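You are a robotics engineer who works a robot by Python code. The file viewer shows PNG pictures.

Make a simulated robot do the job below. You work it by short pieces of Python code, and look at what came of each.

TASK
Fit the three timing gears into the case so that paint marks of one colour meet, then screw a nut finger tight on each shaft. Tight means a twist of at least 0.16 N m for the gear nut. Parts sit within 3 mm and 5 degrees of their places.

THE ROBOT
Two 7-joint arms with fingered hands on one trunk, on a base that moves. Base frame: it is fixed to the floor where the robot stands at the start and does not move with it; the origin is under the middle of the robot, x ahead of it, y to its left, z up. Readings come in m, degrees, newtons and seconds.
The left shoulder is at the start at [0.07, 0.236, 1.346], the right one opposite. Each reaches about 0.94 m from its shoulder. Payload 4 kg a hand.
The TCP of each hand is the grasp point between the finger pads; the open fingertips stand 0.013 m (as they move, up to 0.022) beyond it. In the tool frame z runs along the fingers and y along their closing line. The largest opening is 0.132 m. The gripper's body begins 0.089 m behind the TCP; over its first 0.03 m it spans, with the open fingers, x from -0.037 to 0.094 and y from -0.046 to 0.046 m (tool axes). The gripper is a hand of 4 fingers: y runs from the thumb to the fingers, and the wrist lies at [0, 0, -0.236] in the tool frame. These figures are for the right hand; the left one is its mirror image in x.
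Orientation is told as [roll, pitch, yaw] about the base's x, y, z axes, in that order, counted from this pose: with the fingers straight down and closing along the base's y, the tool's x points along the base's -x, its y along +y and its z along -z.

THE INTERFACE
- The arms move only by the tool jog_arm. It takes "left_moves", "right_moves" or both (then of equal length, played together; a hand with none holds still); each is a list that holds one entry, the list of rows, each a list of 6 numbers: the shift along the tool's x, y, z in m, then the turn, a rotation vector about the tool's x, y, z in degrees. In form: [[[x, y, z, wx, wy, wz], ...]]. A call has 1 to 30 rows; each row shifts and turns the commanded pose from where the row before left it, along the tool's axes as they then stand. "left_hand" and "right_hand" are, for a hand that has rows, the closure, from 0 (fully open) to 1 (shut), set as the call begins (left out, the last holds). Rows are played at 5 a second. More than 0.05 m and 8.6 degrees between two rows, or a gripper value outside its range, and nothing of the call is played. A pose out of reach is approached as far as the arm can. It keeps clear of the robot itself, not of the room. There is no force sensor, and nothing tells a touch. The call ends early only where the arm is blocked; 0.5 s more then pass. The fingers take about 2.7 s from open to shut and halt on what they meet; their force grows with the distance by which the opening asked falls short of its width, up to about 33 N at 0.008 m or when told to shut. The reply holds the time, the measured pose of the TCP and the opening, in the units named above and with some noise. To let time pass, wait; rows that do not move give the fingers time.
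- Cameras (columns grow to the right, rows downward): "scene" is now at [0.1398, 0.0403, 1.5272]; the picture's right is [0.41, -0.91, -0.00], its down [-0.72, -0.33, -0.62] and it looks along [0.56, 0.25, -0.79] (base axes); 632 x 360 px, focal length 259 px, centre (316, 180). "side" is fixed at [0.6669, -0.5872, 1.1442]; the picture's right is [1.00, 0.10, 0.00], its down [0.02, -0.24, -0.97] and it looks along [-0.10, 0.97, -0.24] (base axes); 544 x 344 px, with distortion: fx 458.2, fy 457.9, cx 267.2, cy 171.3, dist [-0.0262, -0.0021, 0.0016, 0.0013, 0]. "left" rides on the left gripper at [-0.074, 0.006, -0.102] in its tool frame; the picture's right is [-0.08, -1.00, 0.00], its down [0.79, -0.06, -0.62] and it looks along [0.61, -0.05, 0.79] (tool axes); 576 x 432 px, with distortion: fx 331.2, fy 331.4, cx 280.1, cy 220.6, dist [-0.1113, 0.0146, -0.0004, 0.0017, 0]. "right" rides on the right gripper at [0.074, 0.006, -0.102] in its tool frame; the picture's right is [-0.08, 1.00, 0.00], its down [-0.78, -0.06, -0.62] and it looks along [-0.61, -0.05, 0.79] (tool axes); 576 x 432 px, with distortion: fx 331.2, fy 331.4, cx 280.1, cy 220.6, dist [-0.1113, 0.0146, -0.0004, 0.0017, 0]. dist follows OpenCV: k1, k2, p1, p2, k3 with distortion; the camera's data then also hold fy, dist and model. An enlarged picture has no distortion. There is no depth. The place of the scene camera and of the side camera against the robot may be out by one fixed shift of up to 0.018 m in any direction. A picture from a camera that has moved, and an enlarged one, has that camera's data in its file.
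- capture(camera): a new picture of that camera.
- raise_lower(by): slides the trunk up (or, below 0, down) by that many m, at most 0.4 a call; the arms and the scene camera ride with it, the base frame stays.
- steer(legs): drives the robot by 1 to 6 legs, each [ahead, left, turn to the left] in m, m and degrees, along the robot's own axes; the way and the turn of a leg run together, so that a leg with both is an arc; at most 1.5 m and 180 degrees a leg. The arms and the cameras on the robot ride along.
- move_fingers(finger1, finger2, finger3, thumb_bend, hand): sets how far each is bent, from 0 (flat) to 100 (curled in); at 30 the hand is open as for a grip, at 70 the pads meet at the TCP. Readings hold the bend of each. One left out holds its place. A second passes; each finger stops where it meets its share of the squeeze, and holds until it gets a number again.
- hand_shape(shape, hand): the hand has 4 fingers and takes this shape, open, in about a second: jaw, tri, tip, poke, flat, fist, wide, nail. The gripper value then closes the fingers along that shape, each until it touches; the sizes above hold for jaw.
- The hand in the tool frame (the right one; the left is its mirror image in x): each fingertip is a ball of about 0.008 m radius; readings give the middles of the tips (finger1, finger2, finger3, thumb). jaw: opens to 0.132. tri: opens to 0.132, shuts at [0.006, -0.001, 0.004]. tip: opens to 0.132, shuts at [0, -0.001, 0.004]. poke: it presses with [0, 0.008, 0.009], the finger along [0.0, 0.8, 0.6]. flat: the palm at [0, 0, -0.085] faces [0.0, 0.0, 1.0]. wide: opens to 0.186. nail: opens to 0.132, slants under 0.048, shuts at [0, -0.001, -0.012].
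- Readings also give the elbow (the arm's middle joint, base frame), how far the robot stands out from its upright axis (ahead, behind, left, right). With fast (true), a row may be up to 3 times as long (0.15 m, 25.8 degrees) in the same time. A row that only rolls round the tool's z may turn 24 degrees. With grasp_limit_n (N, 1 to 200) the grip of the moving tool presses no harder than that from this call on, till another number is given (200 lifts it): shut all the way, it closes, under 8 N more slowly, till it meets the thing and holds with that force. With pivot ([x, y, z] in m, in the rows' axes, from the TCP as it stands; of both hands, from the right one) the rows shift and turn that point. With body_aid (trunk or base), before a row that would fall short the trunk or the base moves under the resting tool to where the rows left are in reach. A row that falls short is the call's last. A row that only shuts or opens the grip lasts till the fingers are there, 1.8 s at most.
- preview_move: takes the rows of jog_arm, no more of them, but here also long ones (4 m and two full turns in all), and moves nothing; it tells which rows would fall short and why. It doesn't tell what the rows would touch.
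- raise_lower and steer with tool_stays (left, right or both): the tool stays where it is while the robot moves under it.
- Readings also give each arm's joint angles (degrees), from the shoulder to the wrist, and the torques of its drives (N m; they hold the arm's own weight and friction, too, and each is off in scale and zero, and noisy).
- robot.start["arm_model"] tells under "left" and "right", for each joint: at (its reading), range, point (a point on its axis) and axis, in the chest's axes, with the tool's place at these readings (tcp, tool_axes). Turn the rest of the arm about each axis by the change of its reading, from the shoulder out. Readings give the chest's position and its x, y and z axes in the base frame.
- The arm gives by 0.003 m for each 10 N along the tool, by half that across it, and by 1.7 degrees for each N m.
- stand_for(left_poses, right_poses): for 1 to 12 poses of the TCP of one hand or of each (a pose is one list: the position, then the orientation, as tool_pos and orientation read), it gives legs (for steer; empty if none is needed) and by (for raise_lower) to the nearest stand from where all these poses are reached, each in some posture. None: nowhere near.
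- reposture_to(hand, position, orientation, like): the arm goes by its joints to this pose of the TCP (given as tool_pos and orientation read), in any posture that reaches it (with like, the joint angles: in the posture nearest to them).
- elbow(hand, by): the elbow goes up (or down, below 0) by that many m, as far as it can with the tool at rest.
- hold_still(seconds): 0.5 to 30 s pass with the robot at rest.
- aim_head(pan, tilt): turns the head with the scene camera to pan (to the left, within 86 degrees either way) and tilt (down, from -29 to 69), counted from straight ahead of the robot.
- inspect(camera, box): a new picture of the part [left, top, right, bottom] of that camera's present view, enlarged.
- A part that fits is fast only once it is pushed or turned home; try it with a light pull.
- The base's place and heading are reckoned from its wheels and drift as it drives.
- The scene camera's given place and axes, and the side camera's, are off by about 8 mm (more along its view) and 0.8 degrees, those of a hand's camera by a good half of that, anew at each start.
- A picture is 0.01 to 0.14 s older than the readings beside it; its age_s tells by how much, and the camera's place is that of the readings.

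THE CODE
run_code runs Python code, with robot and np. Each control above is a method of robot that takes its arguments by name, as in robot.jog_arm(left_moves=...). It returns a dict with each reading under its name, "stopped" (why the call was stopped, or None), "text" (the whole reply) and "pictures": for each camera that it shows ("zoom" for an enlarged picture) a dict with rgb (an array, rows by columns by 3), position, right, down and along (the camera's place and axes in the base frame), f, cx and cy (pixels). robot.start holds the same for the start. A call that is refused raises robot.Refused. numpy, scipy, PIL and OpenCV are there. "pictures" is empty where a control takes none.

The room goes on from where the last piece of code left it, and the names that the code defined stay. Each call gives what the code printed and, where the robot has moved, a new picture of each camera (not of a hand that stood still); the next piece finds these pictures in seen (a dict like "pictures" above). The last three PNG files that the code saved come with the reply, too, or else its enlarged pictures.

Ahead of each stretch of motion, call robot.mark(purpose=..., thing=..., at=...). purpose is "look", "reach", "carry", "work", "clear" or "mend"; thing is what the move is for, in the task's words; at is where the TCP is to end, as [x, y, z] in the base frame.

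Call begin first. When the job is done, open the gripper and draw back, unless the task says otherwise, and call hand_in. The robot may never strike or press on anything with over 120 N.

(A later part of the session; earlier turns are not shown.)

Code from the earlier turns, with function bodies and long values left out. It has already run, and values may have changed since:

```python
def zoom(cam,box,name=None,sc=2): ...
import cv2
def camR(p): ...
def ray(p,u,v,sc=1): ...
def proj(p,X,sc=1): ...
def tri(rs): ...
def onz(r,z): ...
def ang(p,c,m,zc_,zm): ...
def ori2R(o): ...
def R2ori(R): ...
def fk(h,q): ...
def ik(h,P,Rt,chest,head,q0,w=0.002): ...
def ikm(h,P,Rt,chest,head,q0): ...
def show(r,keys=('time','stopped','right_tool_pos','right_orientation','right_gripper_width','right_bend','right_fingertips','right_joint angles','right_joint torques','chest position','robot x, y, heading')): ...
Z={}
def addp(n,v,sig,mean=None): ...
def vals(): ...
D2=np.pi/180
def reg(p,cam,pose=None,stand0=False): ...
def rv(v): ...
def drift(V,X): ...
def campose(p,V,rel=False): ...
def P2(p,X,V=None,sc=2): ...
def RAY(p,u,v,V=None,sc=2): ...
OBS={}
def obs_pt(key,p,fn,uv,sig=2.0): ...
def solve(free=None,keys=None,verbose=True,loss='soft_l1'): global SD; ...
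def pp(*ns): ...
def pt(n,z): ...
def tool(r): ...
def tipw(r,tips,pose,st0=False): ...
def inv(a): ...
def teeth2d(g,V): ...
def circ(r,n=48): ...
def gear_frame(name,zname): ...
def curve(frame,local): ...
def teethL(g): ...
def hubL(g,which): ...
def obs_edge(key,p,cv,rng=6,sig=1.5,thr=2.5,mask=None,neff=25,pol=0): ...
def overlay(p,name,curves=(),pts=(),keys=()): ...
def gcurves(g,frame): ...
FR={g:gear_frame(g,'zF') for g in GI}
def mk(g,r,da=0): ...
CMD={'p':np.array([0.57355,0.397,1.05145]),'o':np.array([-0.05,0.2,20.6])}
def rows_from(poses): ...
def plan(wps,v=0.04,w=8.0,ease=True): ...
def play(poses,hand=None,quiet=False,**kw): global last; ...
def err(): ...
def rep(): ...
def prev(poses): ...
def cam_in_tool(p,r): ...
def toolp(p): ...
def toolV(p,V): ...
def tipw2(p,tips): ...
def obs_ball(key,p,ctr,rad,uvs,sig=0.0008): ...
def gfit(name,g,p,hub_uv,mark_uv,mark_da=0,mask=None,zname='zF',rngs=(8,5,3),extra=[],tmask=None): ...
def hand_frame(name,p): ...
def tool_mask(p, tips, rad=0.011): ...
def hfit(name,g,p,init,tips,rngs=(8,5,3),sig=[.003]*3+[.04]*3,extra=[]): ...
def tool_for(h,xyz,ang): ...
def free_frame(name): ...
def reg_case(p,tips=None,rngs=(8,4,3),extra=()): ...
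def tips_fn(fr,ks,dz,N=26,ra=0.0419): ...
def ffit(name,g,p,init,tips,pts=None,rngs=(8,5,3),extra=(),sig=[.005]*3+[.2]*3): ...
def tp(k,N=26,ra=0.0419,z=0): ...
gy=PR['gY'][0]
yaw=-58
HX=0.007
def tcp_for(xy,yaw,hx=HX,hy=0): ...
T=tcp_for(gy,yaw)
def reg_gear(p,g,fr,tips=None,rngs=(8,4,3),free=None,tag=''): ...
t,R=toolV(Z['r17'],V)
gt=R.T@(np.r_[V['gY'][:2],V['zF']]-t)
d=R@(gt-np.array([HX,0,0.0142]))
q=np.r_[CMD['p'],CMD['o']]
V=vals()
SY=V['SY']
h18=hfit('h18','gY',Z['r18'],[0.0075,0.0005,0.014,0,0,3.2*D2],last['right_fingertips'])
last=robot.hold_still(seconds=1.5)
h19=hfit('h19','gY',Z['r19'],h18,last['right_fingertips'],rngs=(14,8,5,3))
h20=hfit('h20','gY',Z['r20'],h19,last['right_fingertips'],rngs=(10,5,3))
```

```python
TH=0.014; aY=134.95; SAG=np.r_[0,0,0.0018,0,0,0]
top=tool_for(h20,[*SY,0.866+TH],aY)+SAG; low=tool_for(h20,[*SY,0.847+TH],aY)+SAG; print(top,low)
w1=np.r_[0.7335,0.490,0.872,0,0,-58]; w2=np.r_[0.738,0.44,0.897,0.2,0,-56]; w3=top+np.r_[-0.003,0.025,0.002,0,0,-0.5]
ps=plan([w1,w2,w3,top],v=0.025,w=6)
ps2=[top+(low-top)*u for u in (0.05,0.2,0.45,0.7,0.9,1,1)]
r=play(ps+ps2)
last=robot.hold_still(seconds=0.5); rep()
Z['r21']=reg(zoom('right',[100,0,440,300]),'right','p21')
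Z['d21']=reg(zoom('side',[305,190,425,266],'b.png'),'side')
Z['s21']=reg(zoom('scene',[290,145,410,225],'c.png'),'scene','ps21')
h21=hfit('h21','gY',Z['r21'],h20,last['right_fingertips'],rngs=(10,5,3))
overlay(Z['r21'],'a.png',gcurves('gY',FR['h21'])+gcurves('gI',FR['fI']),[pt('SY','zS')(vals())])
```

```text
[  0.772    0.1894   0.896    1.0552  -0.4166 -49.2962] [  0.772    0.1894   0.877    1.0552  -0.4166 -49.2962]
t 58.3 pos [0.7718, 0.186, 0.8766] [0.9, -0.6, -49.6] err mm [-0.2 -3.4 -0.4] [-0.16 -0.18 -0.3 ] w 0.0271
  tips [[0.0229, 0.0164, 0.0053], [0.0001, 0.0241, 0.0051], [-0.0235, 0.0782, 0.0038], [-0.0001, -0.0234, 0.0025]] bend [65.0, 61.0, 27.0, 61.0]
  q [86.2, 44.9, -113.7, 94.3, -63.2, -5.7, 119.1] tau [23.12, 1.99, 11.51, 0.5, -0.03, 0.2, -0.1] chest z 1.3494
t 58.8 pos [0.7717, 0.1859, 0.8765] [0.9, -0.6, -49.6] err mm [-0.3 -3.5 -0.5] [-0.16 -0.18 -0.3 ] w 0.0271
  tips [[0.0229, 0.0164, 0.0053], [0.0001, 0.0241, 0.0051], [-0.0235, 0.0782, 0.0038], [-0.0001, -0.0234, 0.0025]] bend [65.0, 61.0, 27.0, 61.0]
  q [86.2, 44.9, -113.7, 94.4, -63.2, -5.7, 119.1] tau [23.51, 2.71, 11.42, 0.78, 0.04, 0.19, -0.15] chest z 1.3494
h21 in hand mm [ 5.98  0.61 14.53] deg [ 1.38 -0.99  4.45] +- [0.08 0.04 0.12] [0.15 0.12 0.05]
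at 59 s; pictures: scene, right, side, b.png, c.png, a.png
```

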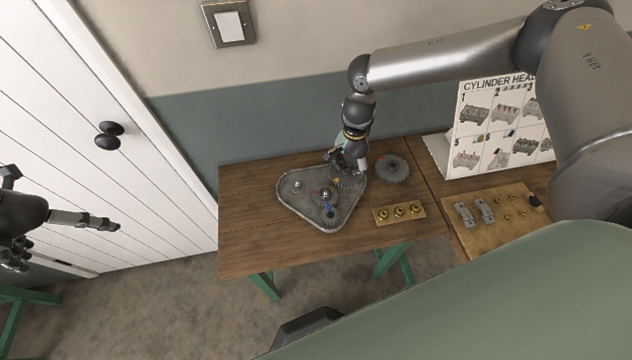

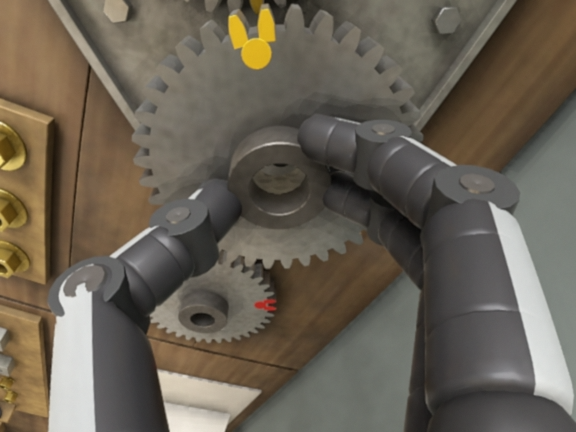

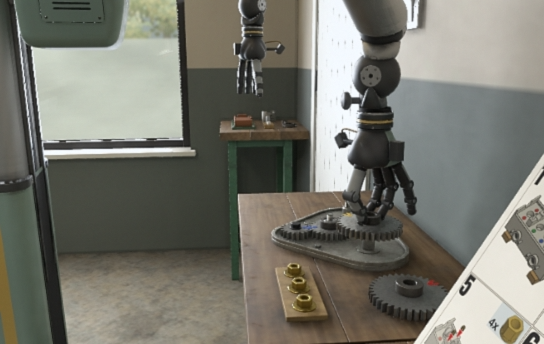

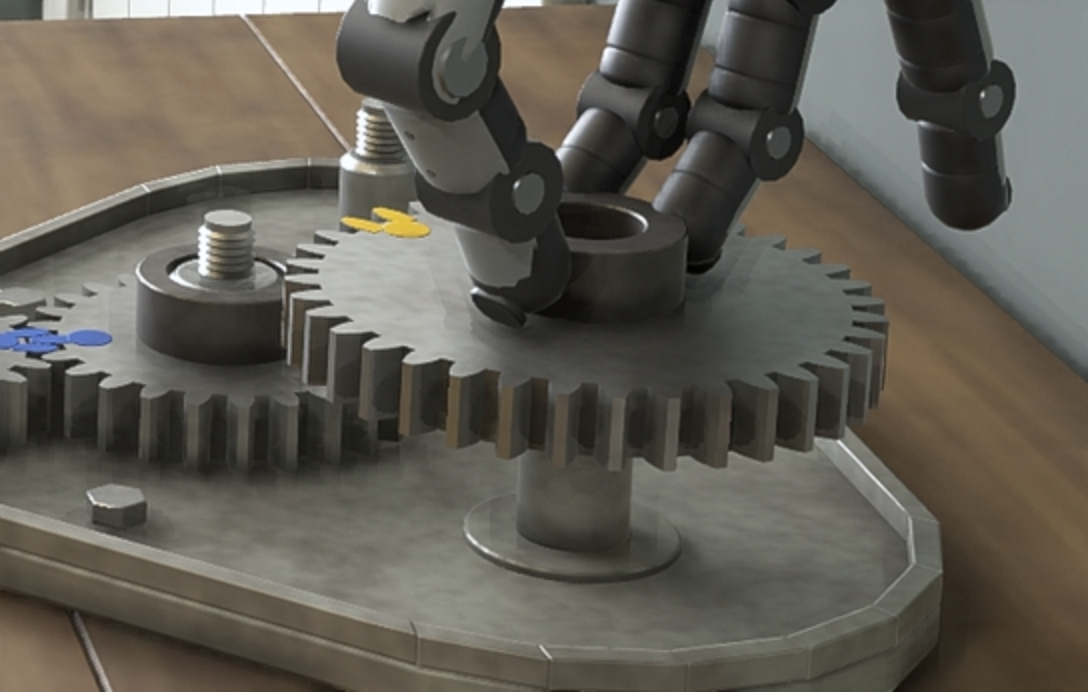

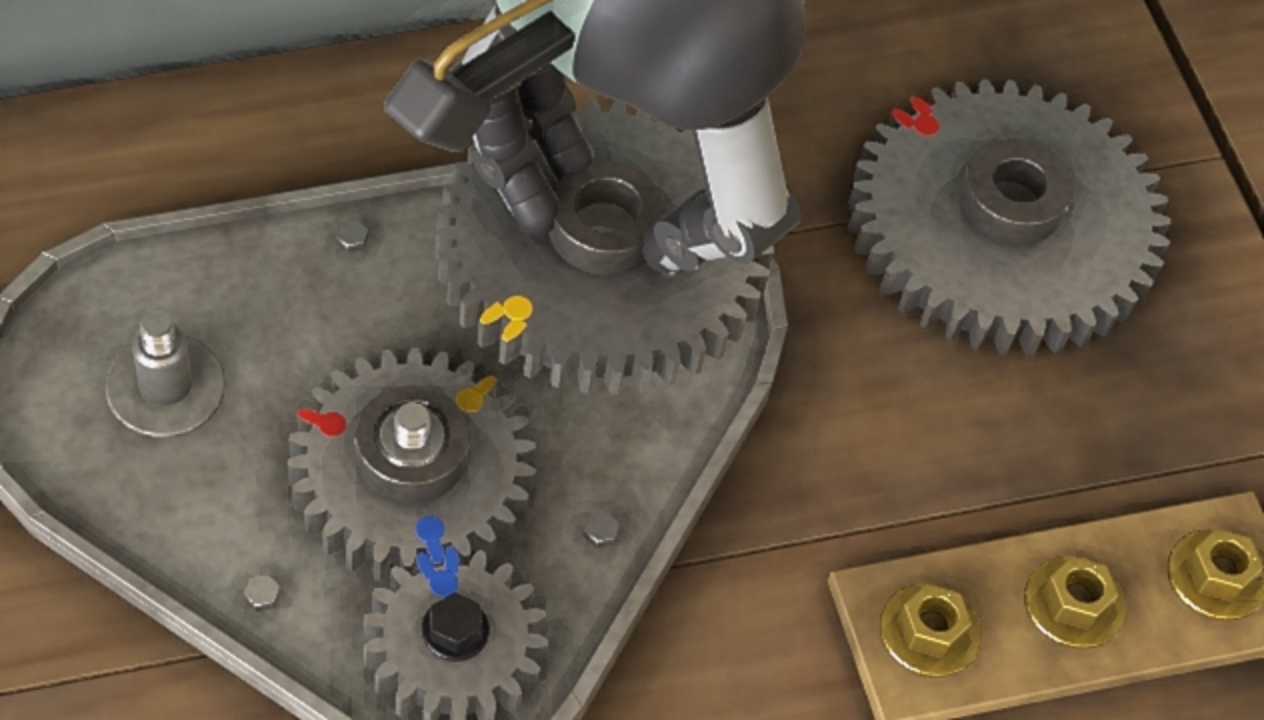

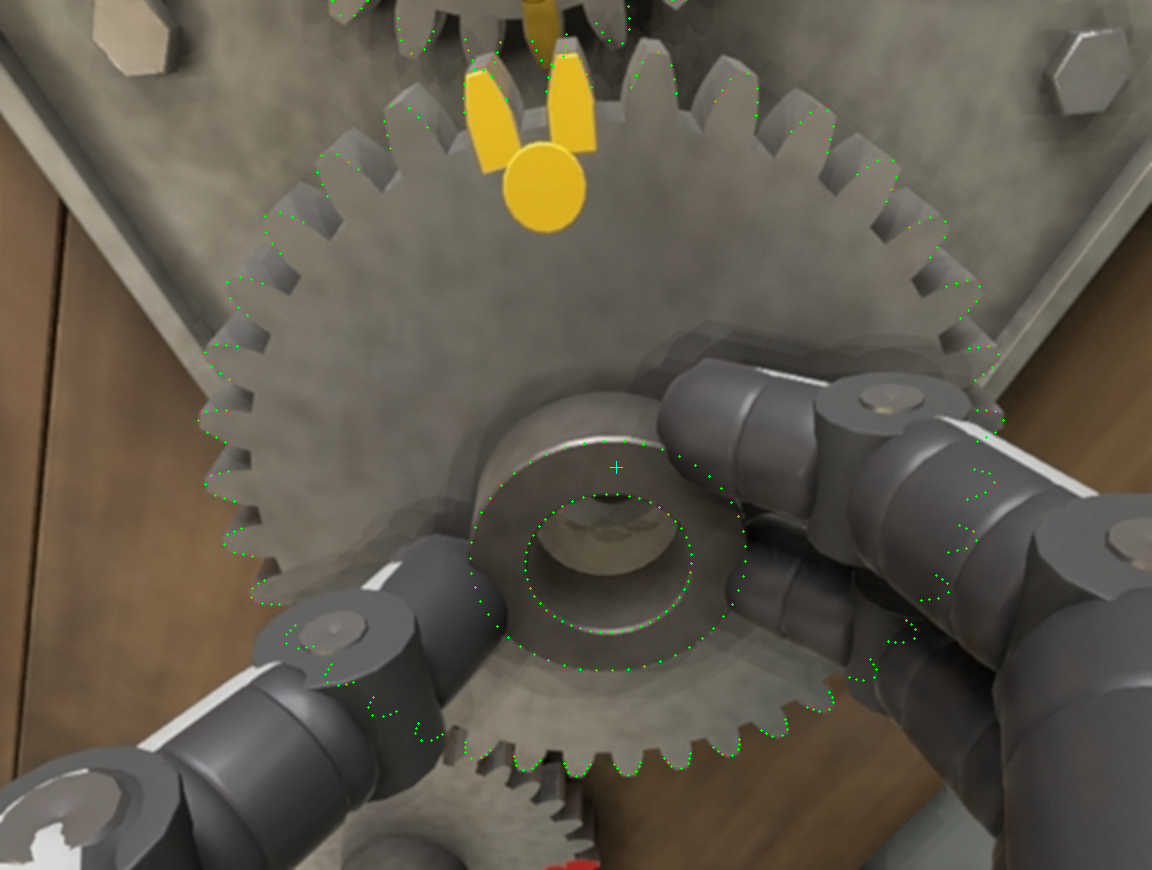

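```python
def world(fr,V=None):
    V=V or vals(); R,t=fr(V); a=R[:,2]
    return t,np.degrees(np.arccos(min(1,a[2]))),np.degrees(np.arctan2(a[1],a[0])),np.degrees(np.arctan2(R[1,0],R[0,0]))%360,t-a*0.014
def outside(p,fr,r=0.060):
    V=vals(); R,t=fr(V); C=np.vstack([circ(r,36)[0]+[0,0,z] for z in(0,-0.015)])@R.T+t
    hull=cv2.convexHull(P2(p,C).astype(np.float32))
    return lambda q:np.array([cv2.pointPolygonTest(hull,(float(u),float(v)),False)<0 for u,v in q])
def AND(*ms): return lambda q:np.all([m(q) for m in ms if m is not None],axis=0)
def hand_hide(ps,pr,tips):
    t,R=toolV(pr,vals()); pts=[]
    for i,T in enumerate(np.array(tips)):
        sg=-1 if i==3 else 1
        ch=[T,T+[0,sg*0.014,-0.018],np.array([T[0],T[1]*0.5+sg*0.036,-0.043]),np.array([T[0],sg*0.03,-0.08])]
        for a_,b_ in zip(ch[:-1],ch[1:]):
            for u in np.linspace(0,1,5): pts.append((a_+(b_-a_)*u,0.0135))
    pts+=[(np.array([0,0,z]),0.05) for z in(-0.11,-0.14,-0.18,-0.22)]+[(np.array([x,0.006,-0.11]),0.014) for x in(0.05,0.06,0.07)]+[(np.array([0.082,0.006,-0.112]),0.02),(np.array([-0.05,0,-0.115]),0.025)]
    W=np.array([t+R@x for x,_ in pts]); uv=P2(ps,W); rp=np.array([r_ for _,r_ in pts])/((W-ps['position'])@ps['R'][:,2])*ps['f']*2
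    return lambda q:(np.linalg.norm(q[:,None]-uv[None],axis=2)>rp[None]).all(1)
def measure(g,hn,pr,ps,pd,tips,fixed,extra=(),rngs=(5,3,3)):
    fr=FR[hn]; ks=[k for k in OBS if k.startswith(f'e.{hn}.')]+list(extra); mine=set()
    for rng in rngs:
        for gg,fn in fixed:
            if ps is not None:
                k=f'e.{ps["pose"]}.{fn}'; obs_edge(k,ps,curve(FR[fn],teethL(gg)),rng=rng,sig=1.0,mask=AND(outside(ps,fr),hand_hide(ps,pr,tips))); mine.add(k)
            k=f'e.{pr["pose"]}.{fn}'; obs_edge(k,pr,curve(FR[fn],teethL(gg)),rng=rng,sig=1.5,mask=AND(outside(pr,fr),tool_mask(pr,tips))); mine.add(k)
        if ps is not None:
            k=f'e.{ps["pose"]}.{hn}'; obs_edge(k,ps,curve(fr,teethL(g)),rng=rng,sig=1.0,mask=hand_hide(ps,pr,tips),thr=2); mine.add(k)
        if pd is not None:
            k=f'e.side.{hn}'; obs_edge(k,pd,curve(fr,teethL(g)),rng=min(rng,4),sig=1.5,mask=hand_hide(pd,pr,tips),thr=3); mine.add(k)
        solve(free=[hn,pr['pose']]+([ps['pose']] if ps is not None else []),keys=[k for k in ks+list(mine) if k in OBS],verbose=False)
    t,tl,ta,an,bt=world(fr); print('face',np.round(t*1000,2),'tilt %.2f toward %.0f ang %.2f'%(tl,ta,an),'bottom',np.round(bt*1000,2)); pp(pr['pose'])
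    return t,tl,ta,an,bt
obs_pt('r21.b1',Z['r21'],pt('b1','zB'),(1092,72),2.5)
tips=last['right_fingertips']
res=measure('gY','h21',Z['r21'],Z['s21'],Z['d21'],tips,[('gI','fI'),('gP','gP')],extra=['r21.b1'])
solve(); V=vals(); res=world(FR['h21']); print(res,'offset',(res[4][:2]-V['SY'])*1000); pp('SY','p21','h21')
overlay(Z['r21'],'a.png',gcurves('gY',FR['h21'])+gcurves('gI',FR['fI']),[pt('SY','zS')(vals()),pt('b1','zB')(vals())])
overlay(Z['d21'],'b.png',gcurves('gY',FR['h21']),[pt('SY','zW')(vals()),pt('SI','zS')(vals())])
overlay(Z['s21'],'c.png',gcurves('gY',FR['h21'])+gcurves('gI',FR['fI'])+gcurves('gR',FR['gR']),[pt(n,'zN')(vals()) for n in('n1','n2','n3')])
```

```text
face [768.36 192.75 863.09] tilt 0.67 toward -12 ang 134.78 bottom [768.2  192.79 849.09]
p21 [ 0.17  0.43 -0.6   1.33  0.    0.13] +- [0.14 0.14 0.13 0.88 0.86 0.89]
iters 1 rms>1.3: {'r1a.SI.zS': 1.4}
(array([0.7682, 0.1927, 0.8633]), np.float64(0.6520551681736473), np.float64(-10.985473604540951), np.float64(134.74221717286224), array([0.768 , 0.1927, 0.8493])) offset [-0.7069 -1.6487]
SY [768.75 194.34] +- [0.32 0.34]
p21 [ 0.05  0.3  -0.44  0.96  0.09  0.12] +- [0.22 0.21 0.19 0.92 0.92 0.93]
h21 [  6.03   0.63  14.6   23.37 -18.03  76.89] +- [0.2  0.18 0.26 1.75 1.55 1.27]
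at 59 s; pictures: a.png, b.png, c.png
```

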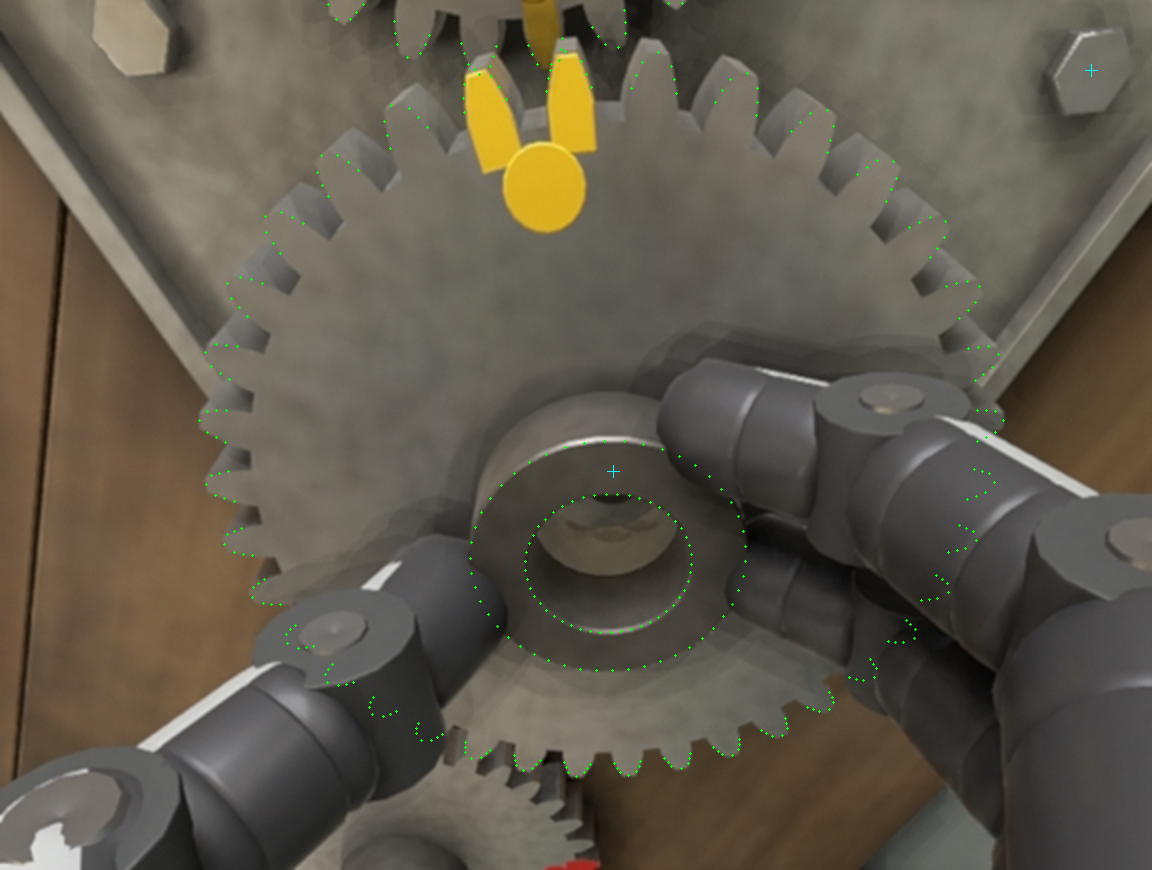

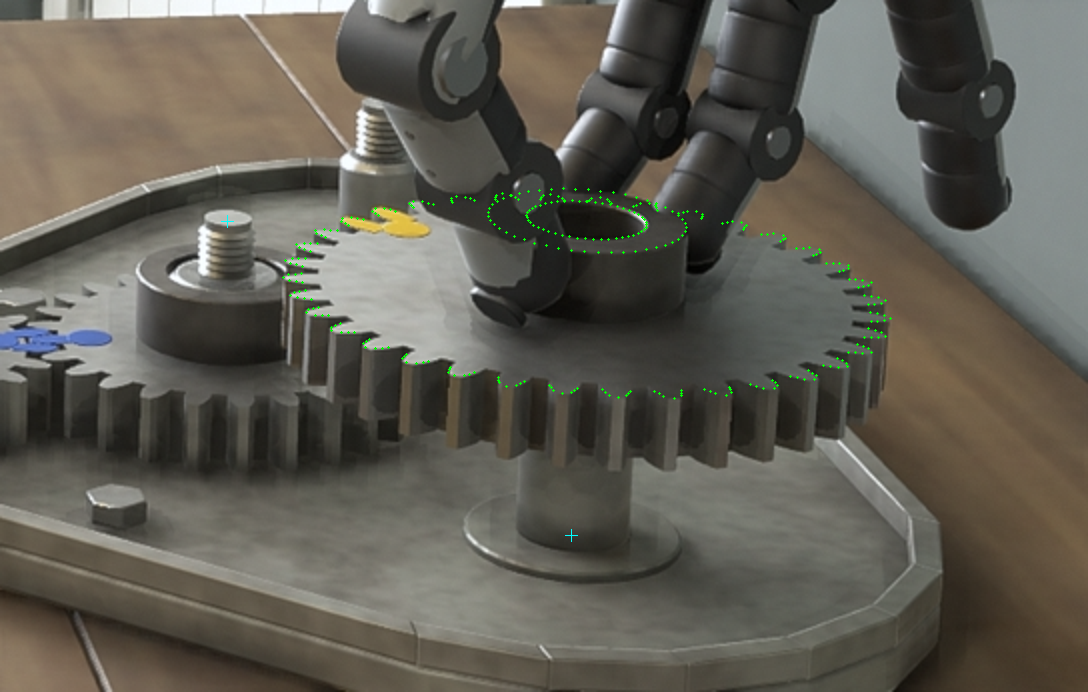

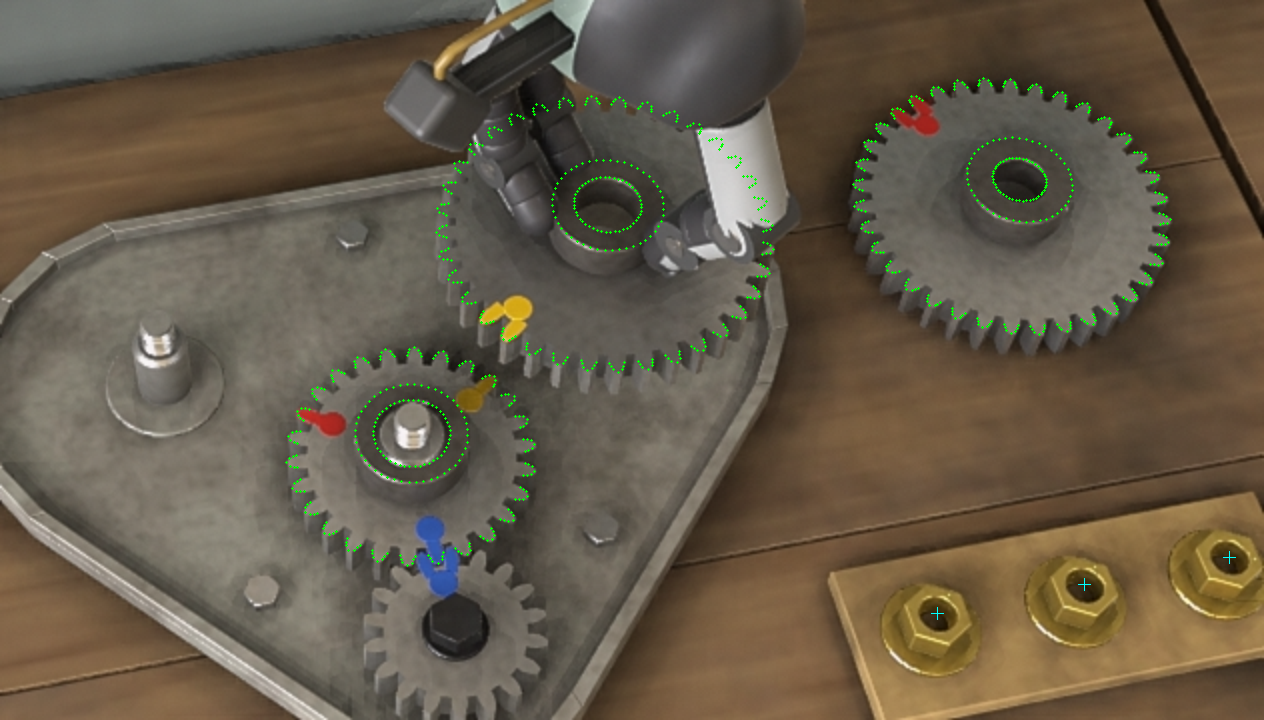

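```python
def cmd_offset(p):
    t,R=toolV(p,vals()); o=R2ori(R); d=np.r_[CMD['p']-t,CMD['o']-o]; d[5]=(d[5]+180)%360-180; return d
def near(q): q=q.copy(); q[5]=CMD['o'][2]+(q[5]-CMD['o'][2]+180)%360-180; return q
off=cmd_offset(Z['r21']); print(off); V=vals(); h=V['h21']; SY=V['SY']
off[:2]*=0.7
a1=near(tool_for(h,[*SY,0.844+TH],aY)+off); a2=near(tool_for(h,[*SY,0.830+TH],aY)+off)
r=play(plan([a1,a2],v=0.003,w=2))
Z['r22']=reg(zoom('right',[100,0,440,300]),'right','p22')
Z['d22']=reg(zoom('side',[305,190,425,266],'b.png'),'side')
Z['s22']=reg(zoom('scene',[290,145,410,225],'c.png'),'scene','ps22')
tips=last['right_fingertips']
h22=hfit('h22','gY',Z['r22'],h,tips,rngs=(10,5,3))
res=measure('gY','h22',Z['r22'],Z['s22'],Z['d22'],tips,[('gI','fI'),('gP','gP')],rngs=(7,4,3))
print('offset',(res[4][:2]-SY)*1000)
overlay(Z['r22'],'a.png',gcurves('gY',FR['h22'])+gcurves('gI',FR['fI']),[pt('SY','zS')(vals()),pt('b1','zB')(vals())])
```

```text
[ 0.0007  0.0018 -0.0009  0.0852  0.0547  0.372 ]
t 60.7 pos [0.773, 0.1889, 0.8582] [1.0, -0.9, -49.0] err mm [ 0.8 -1.7  0.5] [-0.46  0.03  0.1 ] w 0.0271
  tips [[0.0229, 0.0164, 0.0053], [-0.0002, 0.0232, 0.0055], [-0.0235, 0.0782, 0.0038], [-0.0001, -0.0234, 0.0025]] bend [65.0, 61.0, 27.0, 61.0]
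  q [84.0, 43.6, -114.0, 92.3, -61.3, -6.9, 117.9] tau [23.55, 1.13, 12.12, 0.74, 0.83, 0.21, -0.16] chest z 1.3494
h22 in hand mm [ 5.96  0.54 14.59] deg [ 1.68 -0.61  4.46] +- [0.07 0.04 0.12] [0.16 0.11 0.05]
face [768.71 194.57 845.34] tilt 0.72 toward 82 ang 135.34 bottom [768.69 194.4  831.34]
p22 [ 0.02 -0.19  0.05 -0.94 -1.18 -0.15] +- [0.13 0.14 0.13 0.92 0.9  0.97]
offset [-0.0666  0.0536]
at 61 s; pictures: scene, right, side, b.png, c.png, a.png
```

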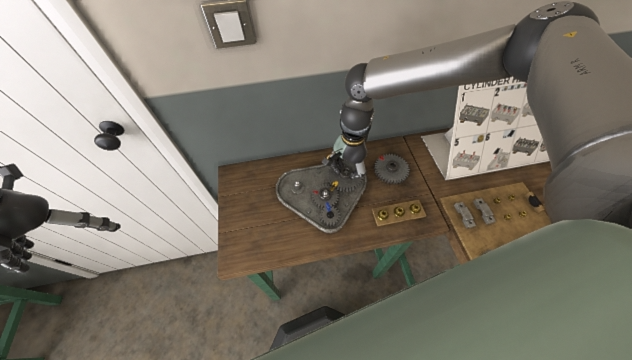

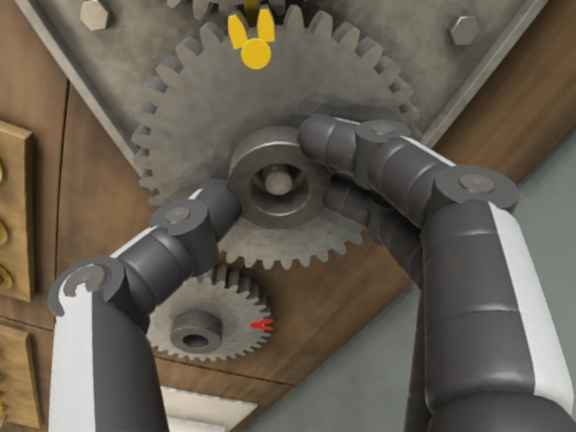

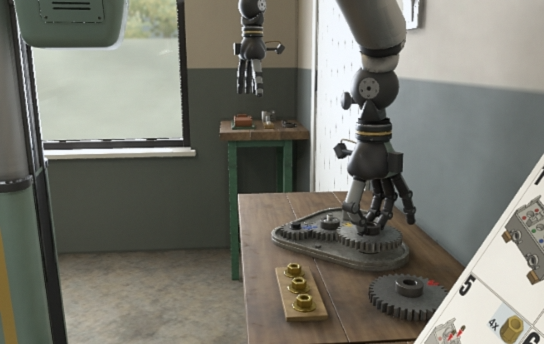

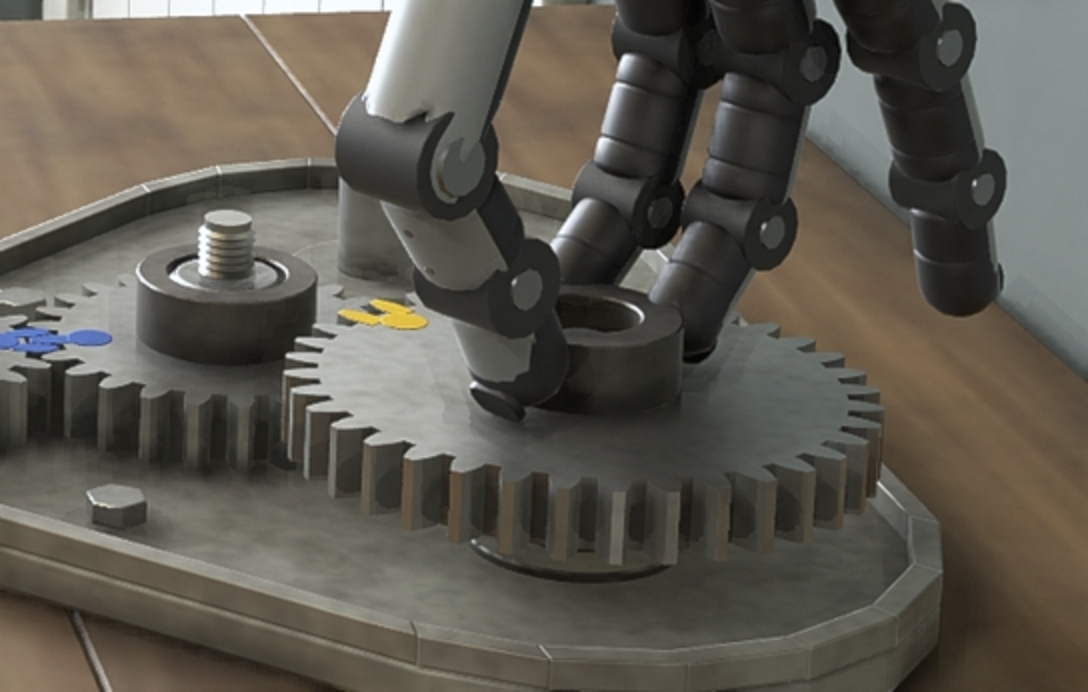

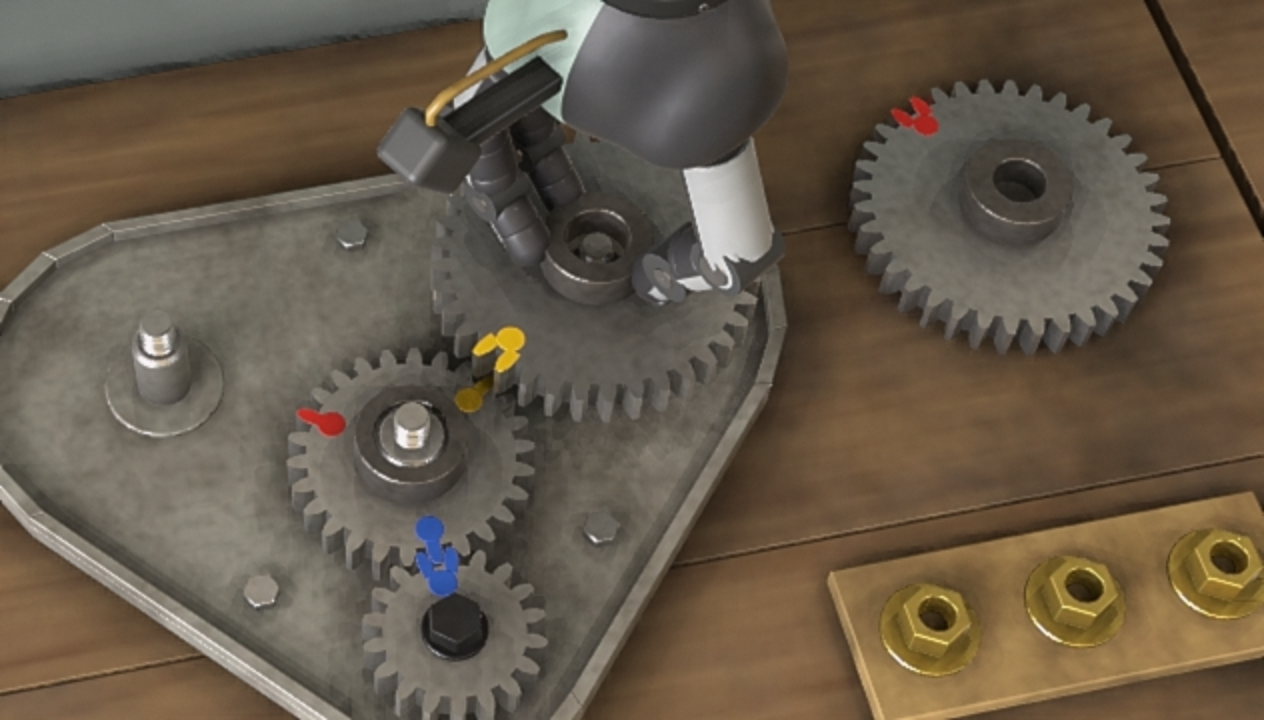

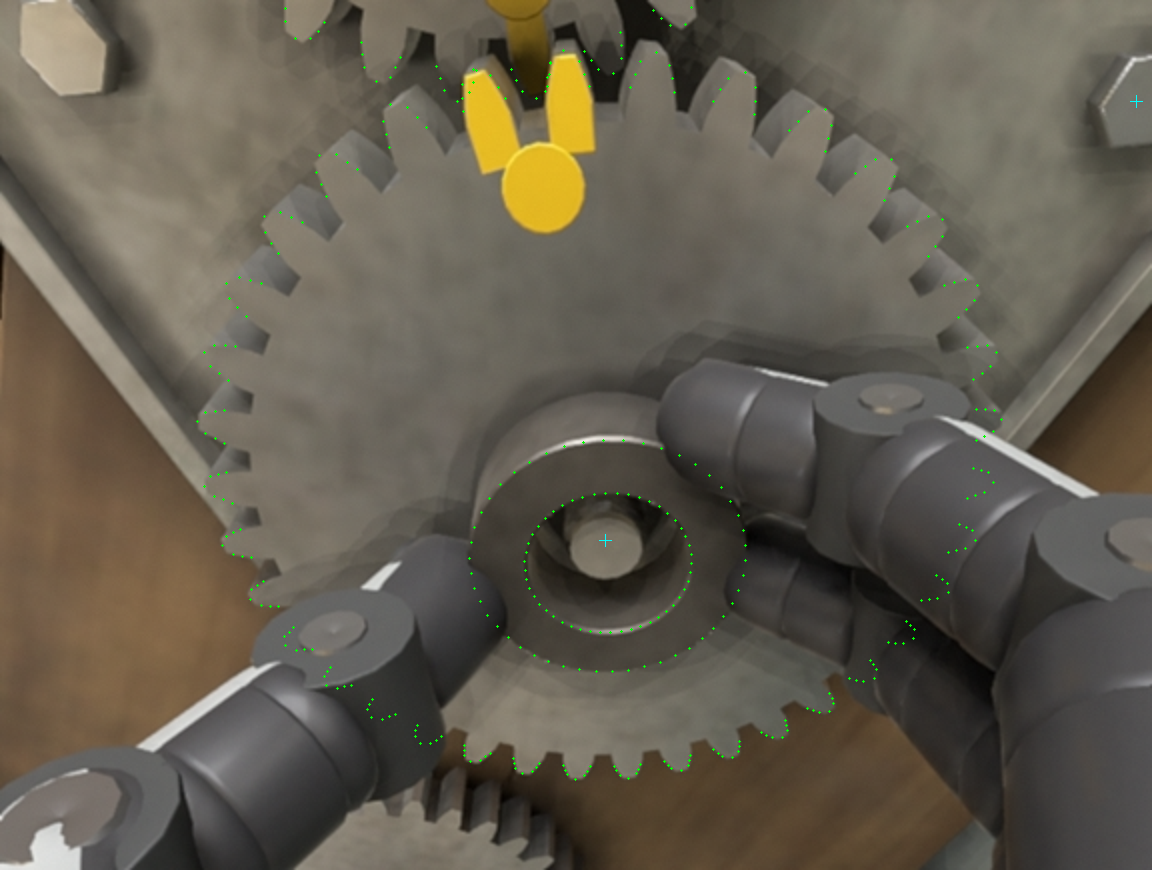

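```python
off2=off+np.r_[0,-0.0006,0,0,0,-0.3]
a1=near(tool_for(h,[*SY,0.829+TH],aY)+off2); a2=near(tool_for(h,[*SY,0.8205+TH],aY)+off2)
r=play([a1]+[a1+(a2-a1)*u for u in(0.2,0.4,0.6,0.8,1)])
Z['r23']=reg(zoom('right',[100,0,440,300]),'right','p23')
Z['d23']=reg(zoom('side',[305,190,425,266],'b.png'),'side')
Z['s23']=reg(zoom('scene',[290,145,410,225]),'scene','ps23')
tips=last['right_fingertips']
h23=hfit('h23','gY',Z['r23'],h22,tips,rngs=(10,5,3))
res=measure('gY','h23',Z['r23'],Z['s23'],Z['d23'],tips,[('gI','fI'),('gP','gP')],rngs=(7,4,3))
overlay(Z['r23'],'a.png',gcurves('gY',FR['h23'])+gcurves('gI',FR['fI']),[pt('SY','zS')(vals()),pt('b1','zB')(vals())])
```

```text
t 62.2 pos [0.7721, 0.1896, 0.849] [1.0, -0.9, -49.0] err mm [-0.1 -0.4  0.8] [-0.46  0.03  0.4 ] w 0.0272
  tips [[0.0229, 0.0164, 0.0053], [-0.0002, 0.0232, 0.0055], [-0.0235, 0.0782, 0.0038], [-0.0001, -0.0234, 0.0025]] bend [65.0, 61.0, 27.0, 61.0]
  q [83.0, 43.3, -114.1, 91.3, -60.4, -7.2, 117.3] tau [24.12, 2.04, 11.93, 0.74, 0.77, -0.19, -0.14] chest z 1.3493
h23 in hand mm [ 6.09  0.39 14.95] deg [ 1.6  -1.19  4.37] +- [0.07 0.04 0.12] [0.15 0.11 0.05]
face [768.86 194.12 835.11] tilt 0.61 toward 6 ang 135.23 bottom [768.71 194.1  821.11]
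p23 [-0.23  0.59  0.35  0.35 -0.18 -0.42] +- [0.12 0.13 0.13 0.92 0.9  0.93]
at 62 s; pictures: scene, right, side, b.png, a.png
```

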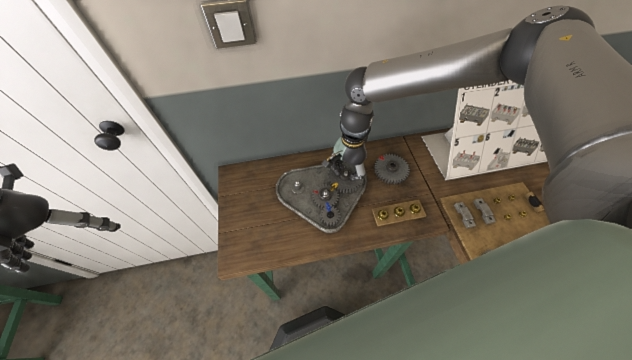

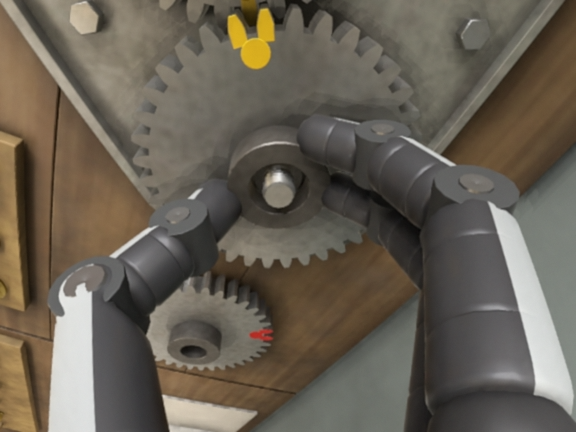

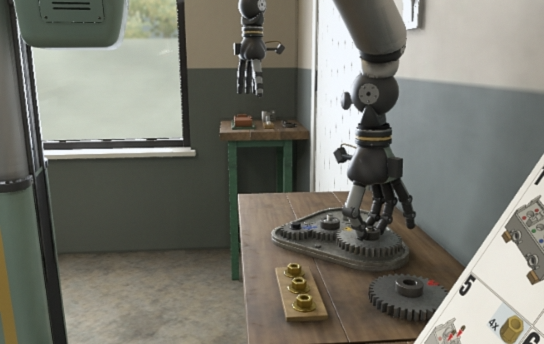

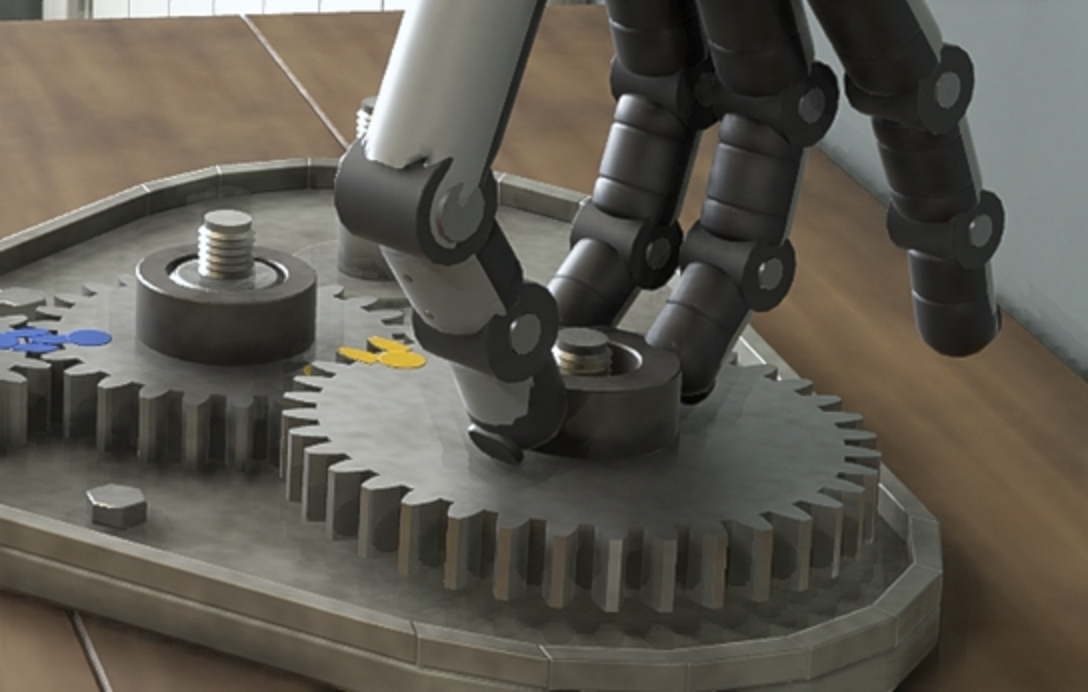

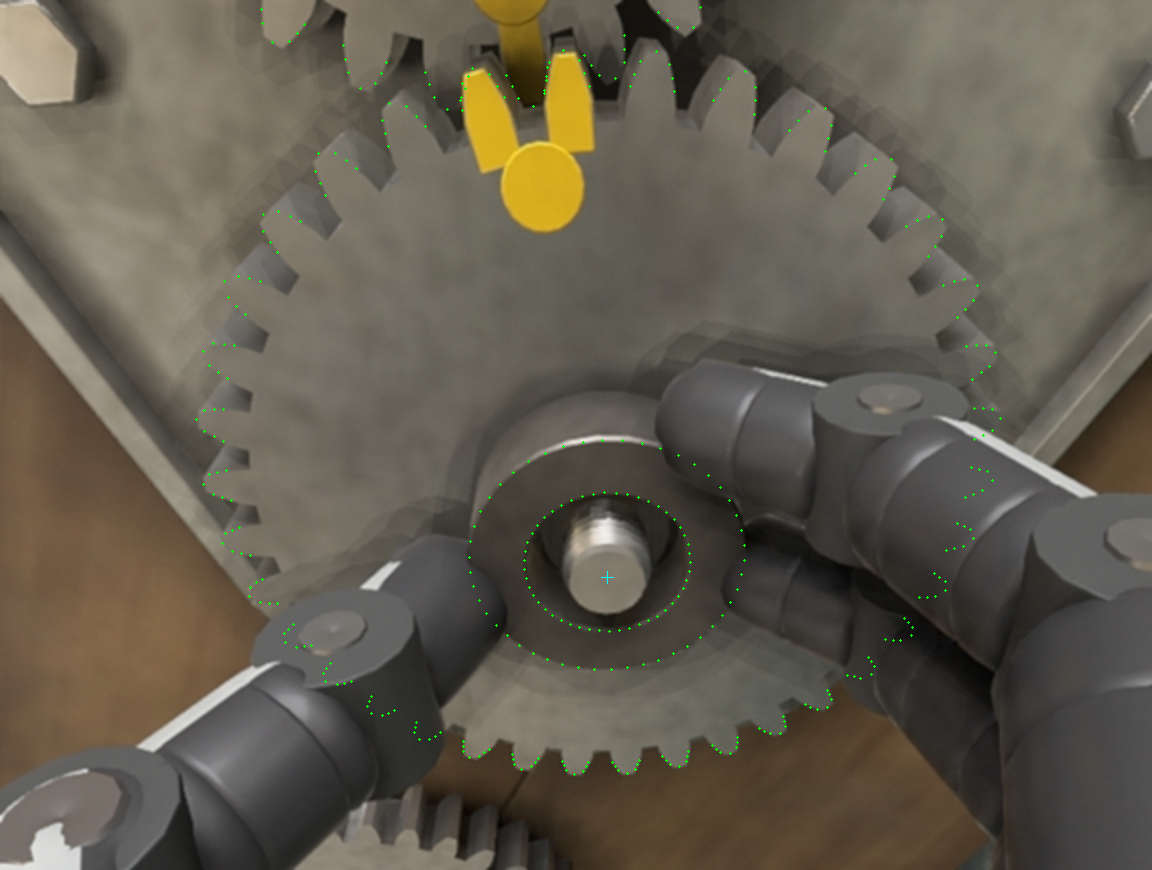

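```python
a2=np.r_[CMD['p'],CMD['o']]; a3=a2+np.r_[0,0,-0.0095,0,0,0]
r=play([a2+(a3-a2)*u for u in(0.3,0.6,0.85,1)])
robot.mark(purpose='clear',thing='timing gear with yellow mark',at=[float(a3[0]),float(a3[1]),0.875])
up=lambda dz:a3+np.r_[0,0,dz,0,0,0]
r=play([up(0),up(0),up(0.001),up(0.003),up(0.008),up(0.018),up(0.030),up(0.036)],hand=0.57)
Z['r24']=reg(zoom('right',[100,0,440,300]),'right','p24')
Z['d24']=reg(zoom('side',[305,190,425,266],'b.png'),'side')
Z['s24']=reg(zoom('scene',[290,145,420,225],'c.png'),'scene','ps24')
tips=last['right_fingertips']
ffit('fY','gY',Z['r24'],[*SY,0.8273,0,0,135*D2],tips,rngs=(12,6,3),sig=[.002]*3+[.03]*3)
res=measure('gY','fY',Z['r24'],Z['s24'],Z['d24'],tips,[('gI','fI'),('gP','gP')],rngs=(7,4,3))
overlay(Z['r24'],'a.png',gcurves('gY',FR['fY'])+gcurves('gI',FR['fI']),[pt('SY','zS')(vals()),pt('b1','zB')(vals())])
overlay(Z['s24'],'c.png',gcurves('gR',FR['gR']),[pt(n,'zN')(vals()) for n in('n1','n2','n3')])
```

```text
t 63.2 pos [0.7711, 0.189, 0.8418] [1.3, -1.0, -49.1] err mm [-1.1 -1.   3.1] [-0.16 -0.07  0.3 ] w 0.0272
  tips [[0.0231, 0.016, 0.0035], [-0.0002, 0.0232, 0.0055], [-0.0235, 0.0782, 0.0038], [-0.0001, -0.0234, 0.0025]] bend [65.0, 61.0, 27.0, 61.0]
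  q [82.0, 42.9, -114.2, 90.3, -59.5, -7.5, 116.7] tau [22.33, 2.26, 10.8, 0.26, 0.59, 0.13, -0.19] chest z 1.3501
t 66.8 pos [0.772, 0.1888, 0.875] [1.4, -0.9, -49.3] err mm [-0.2 -1.2  0.3] [-0.06  0.03  0.1 ] w 0.0574
  tips [[0.023, 0.0356, 0.0054], [0.0, 0.0355, 0.005], [-0.0233, 0.1025, -0.012], [0.0003, -0.0393, 0.0044]] bend [53.0, 53.0, 2.0, 53.0]
  q [85.6, 44.7, -113.5, 94.0, -62.7, -6.6, 118.7] tau [18.65, 1.91, 8.41, 0.51, 0.06, 0.25, -0.17] chest z 1.3505
fY face [769.   194.76 828.44] tilt 0.1 toward -9 ang 135.55 bottom [768.97 194.77 814.44]
face [768.5  194.62 828.52] tilt 0.17 toward 67 ang 135.53 bottom [768.49 194.58 814.52]
p24 [-0.38 -0.06  0.01 -0.53  0.43 -0.36] +- [0.17 0.16 0.17 0.91 0.92 0.92]
at 67 s; pictures: scene, right, side, b.png, a.png, c.png
```

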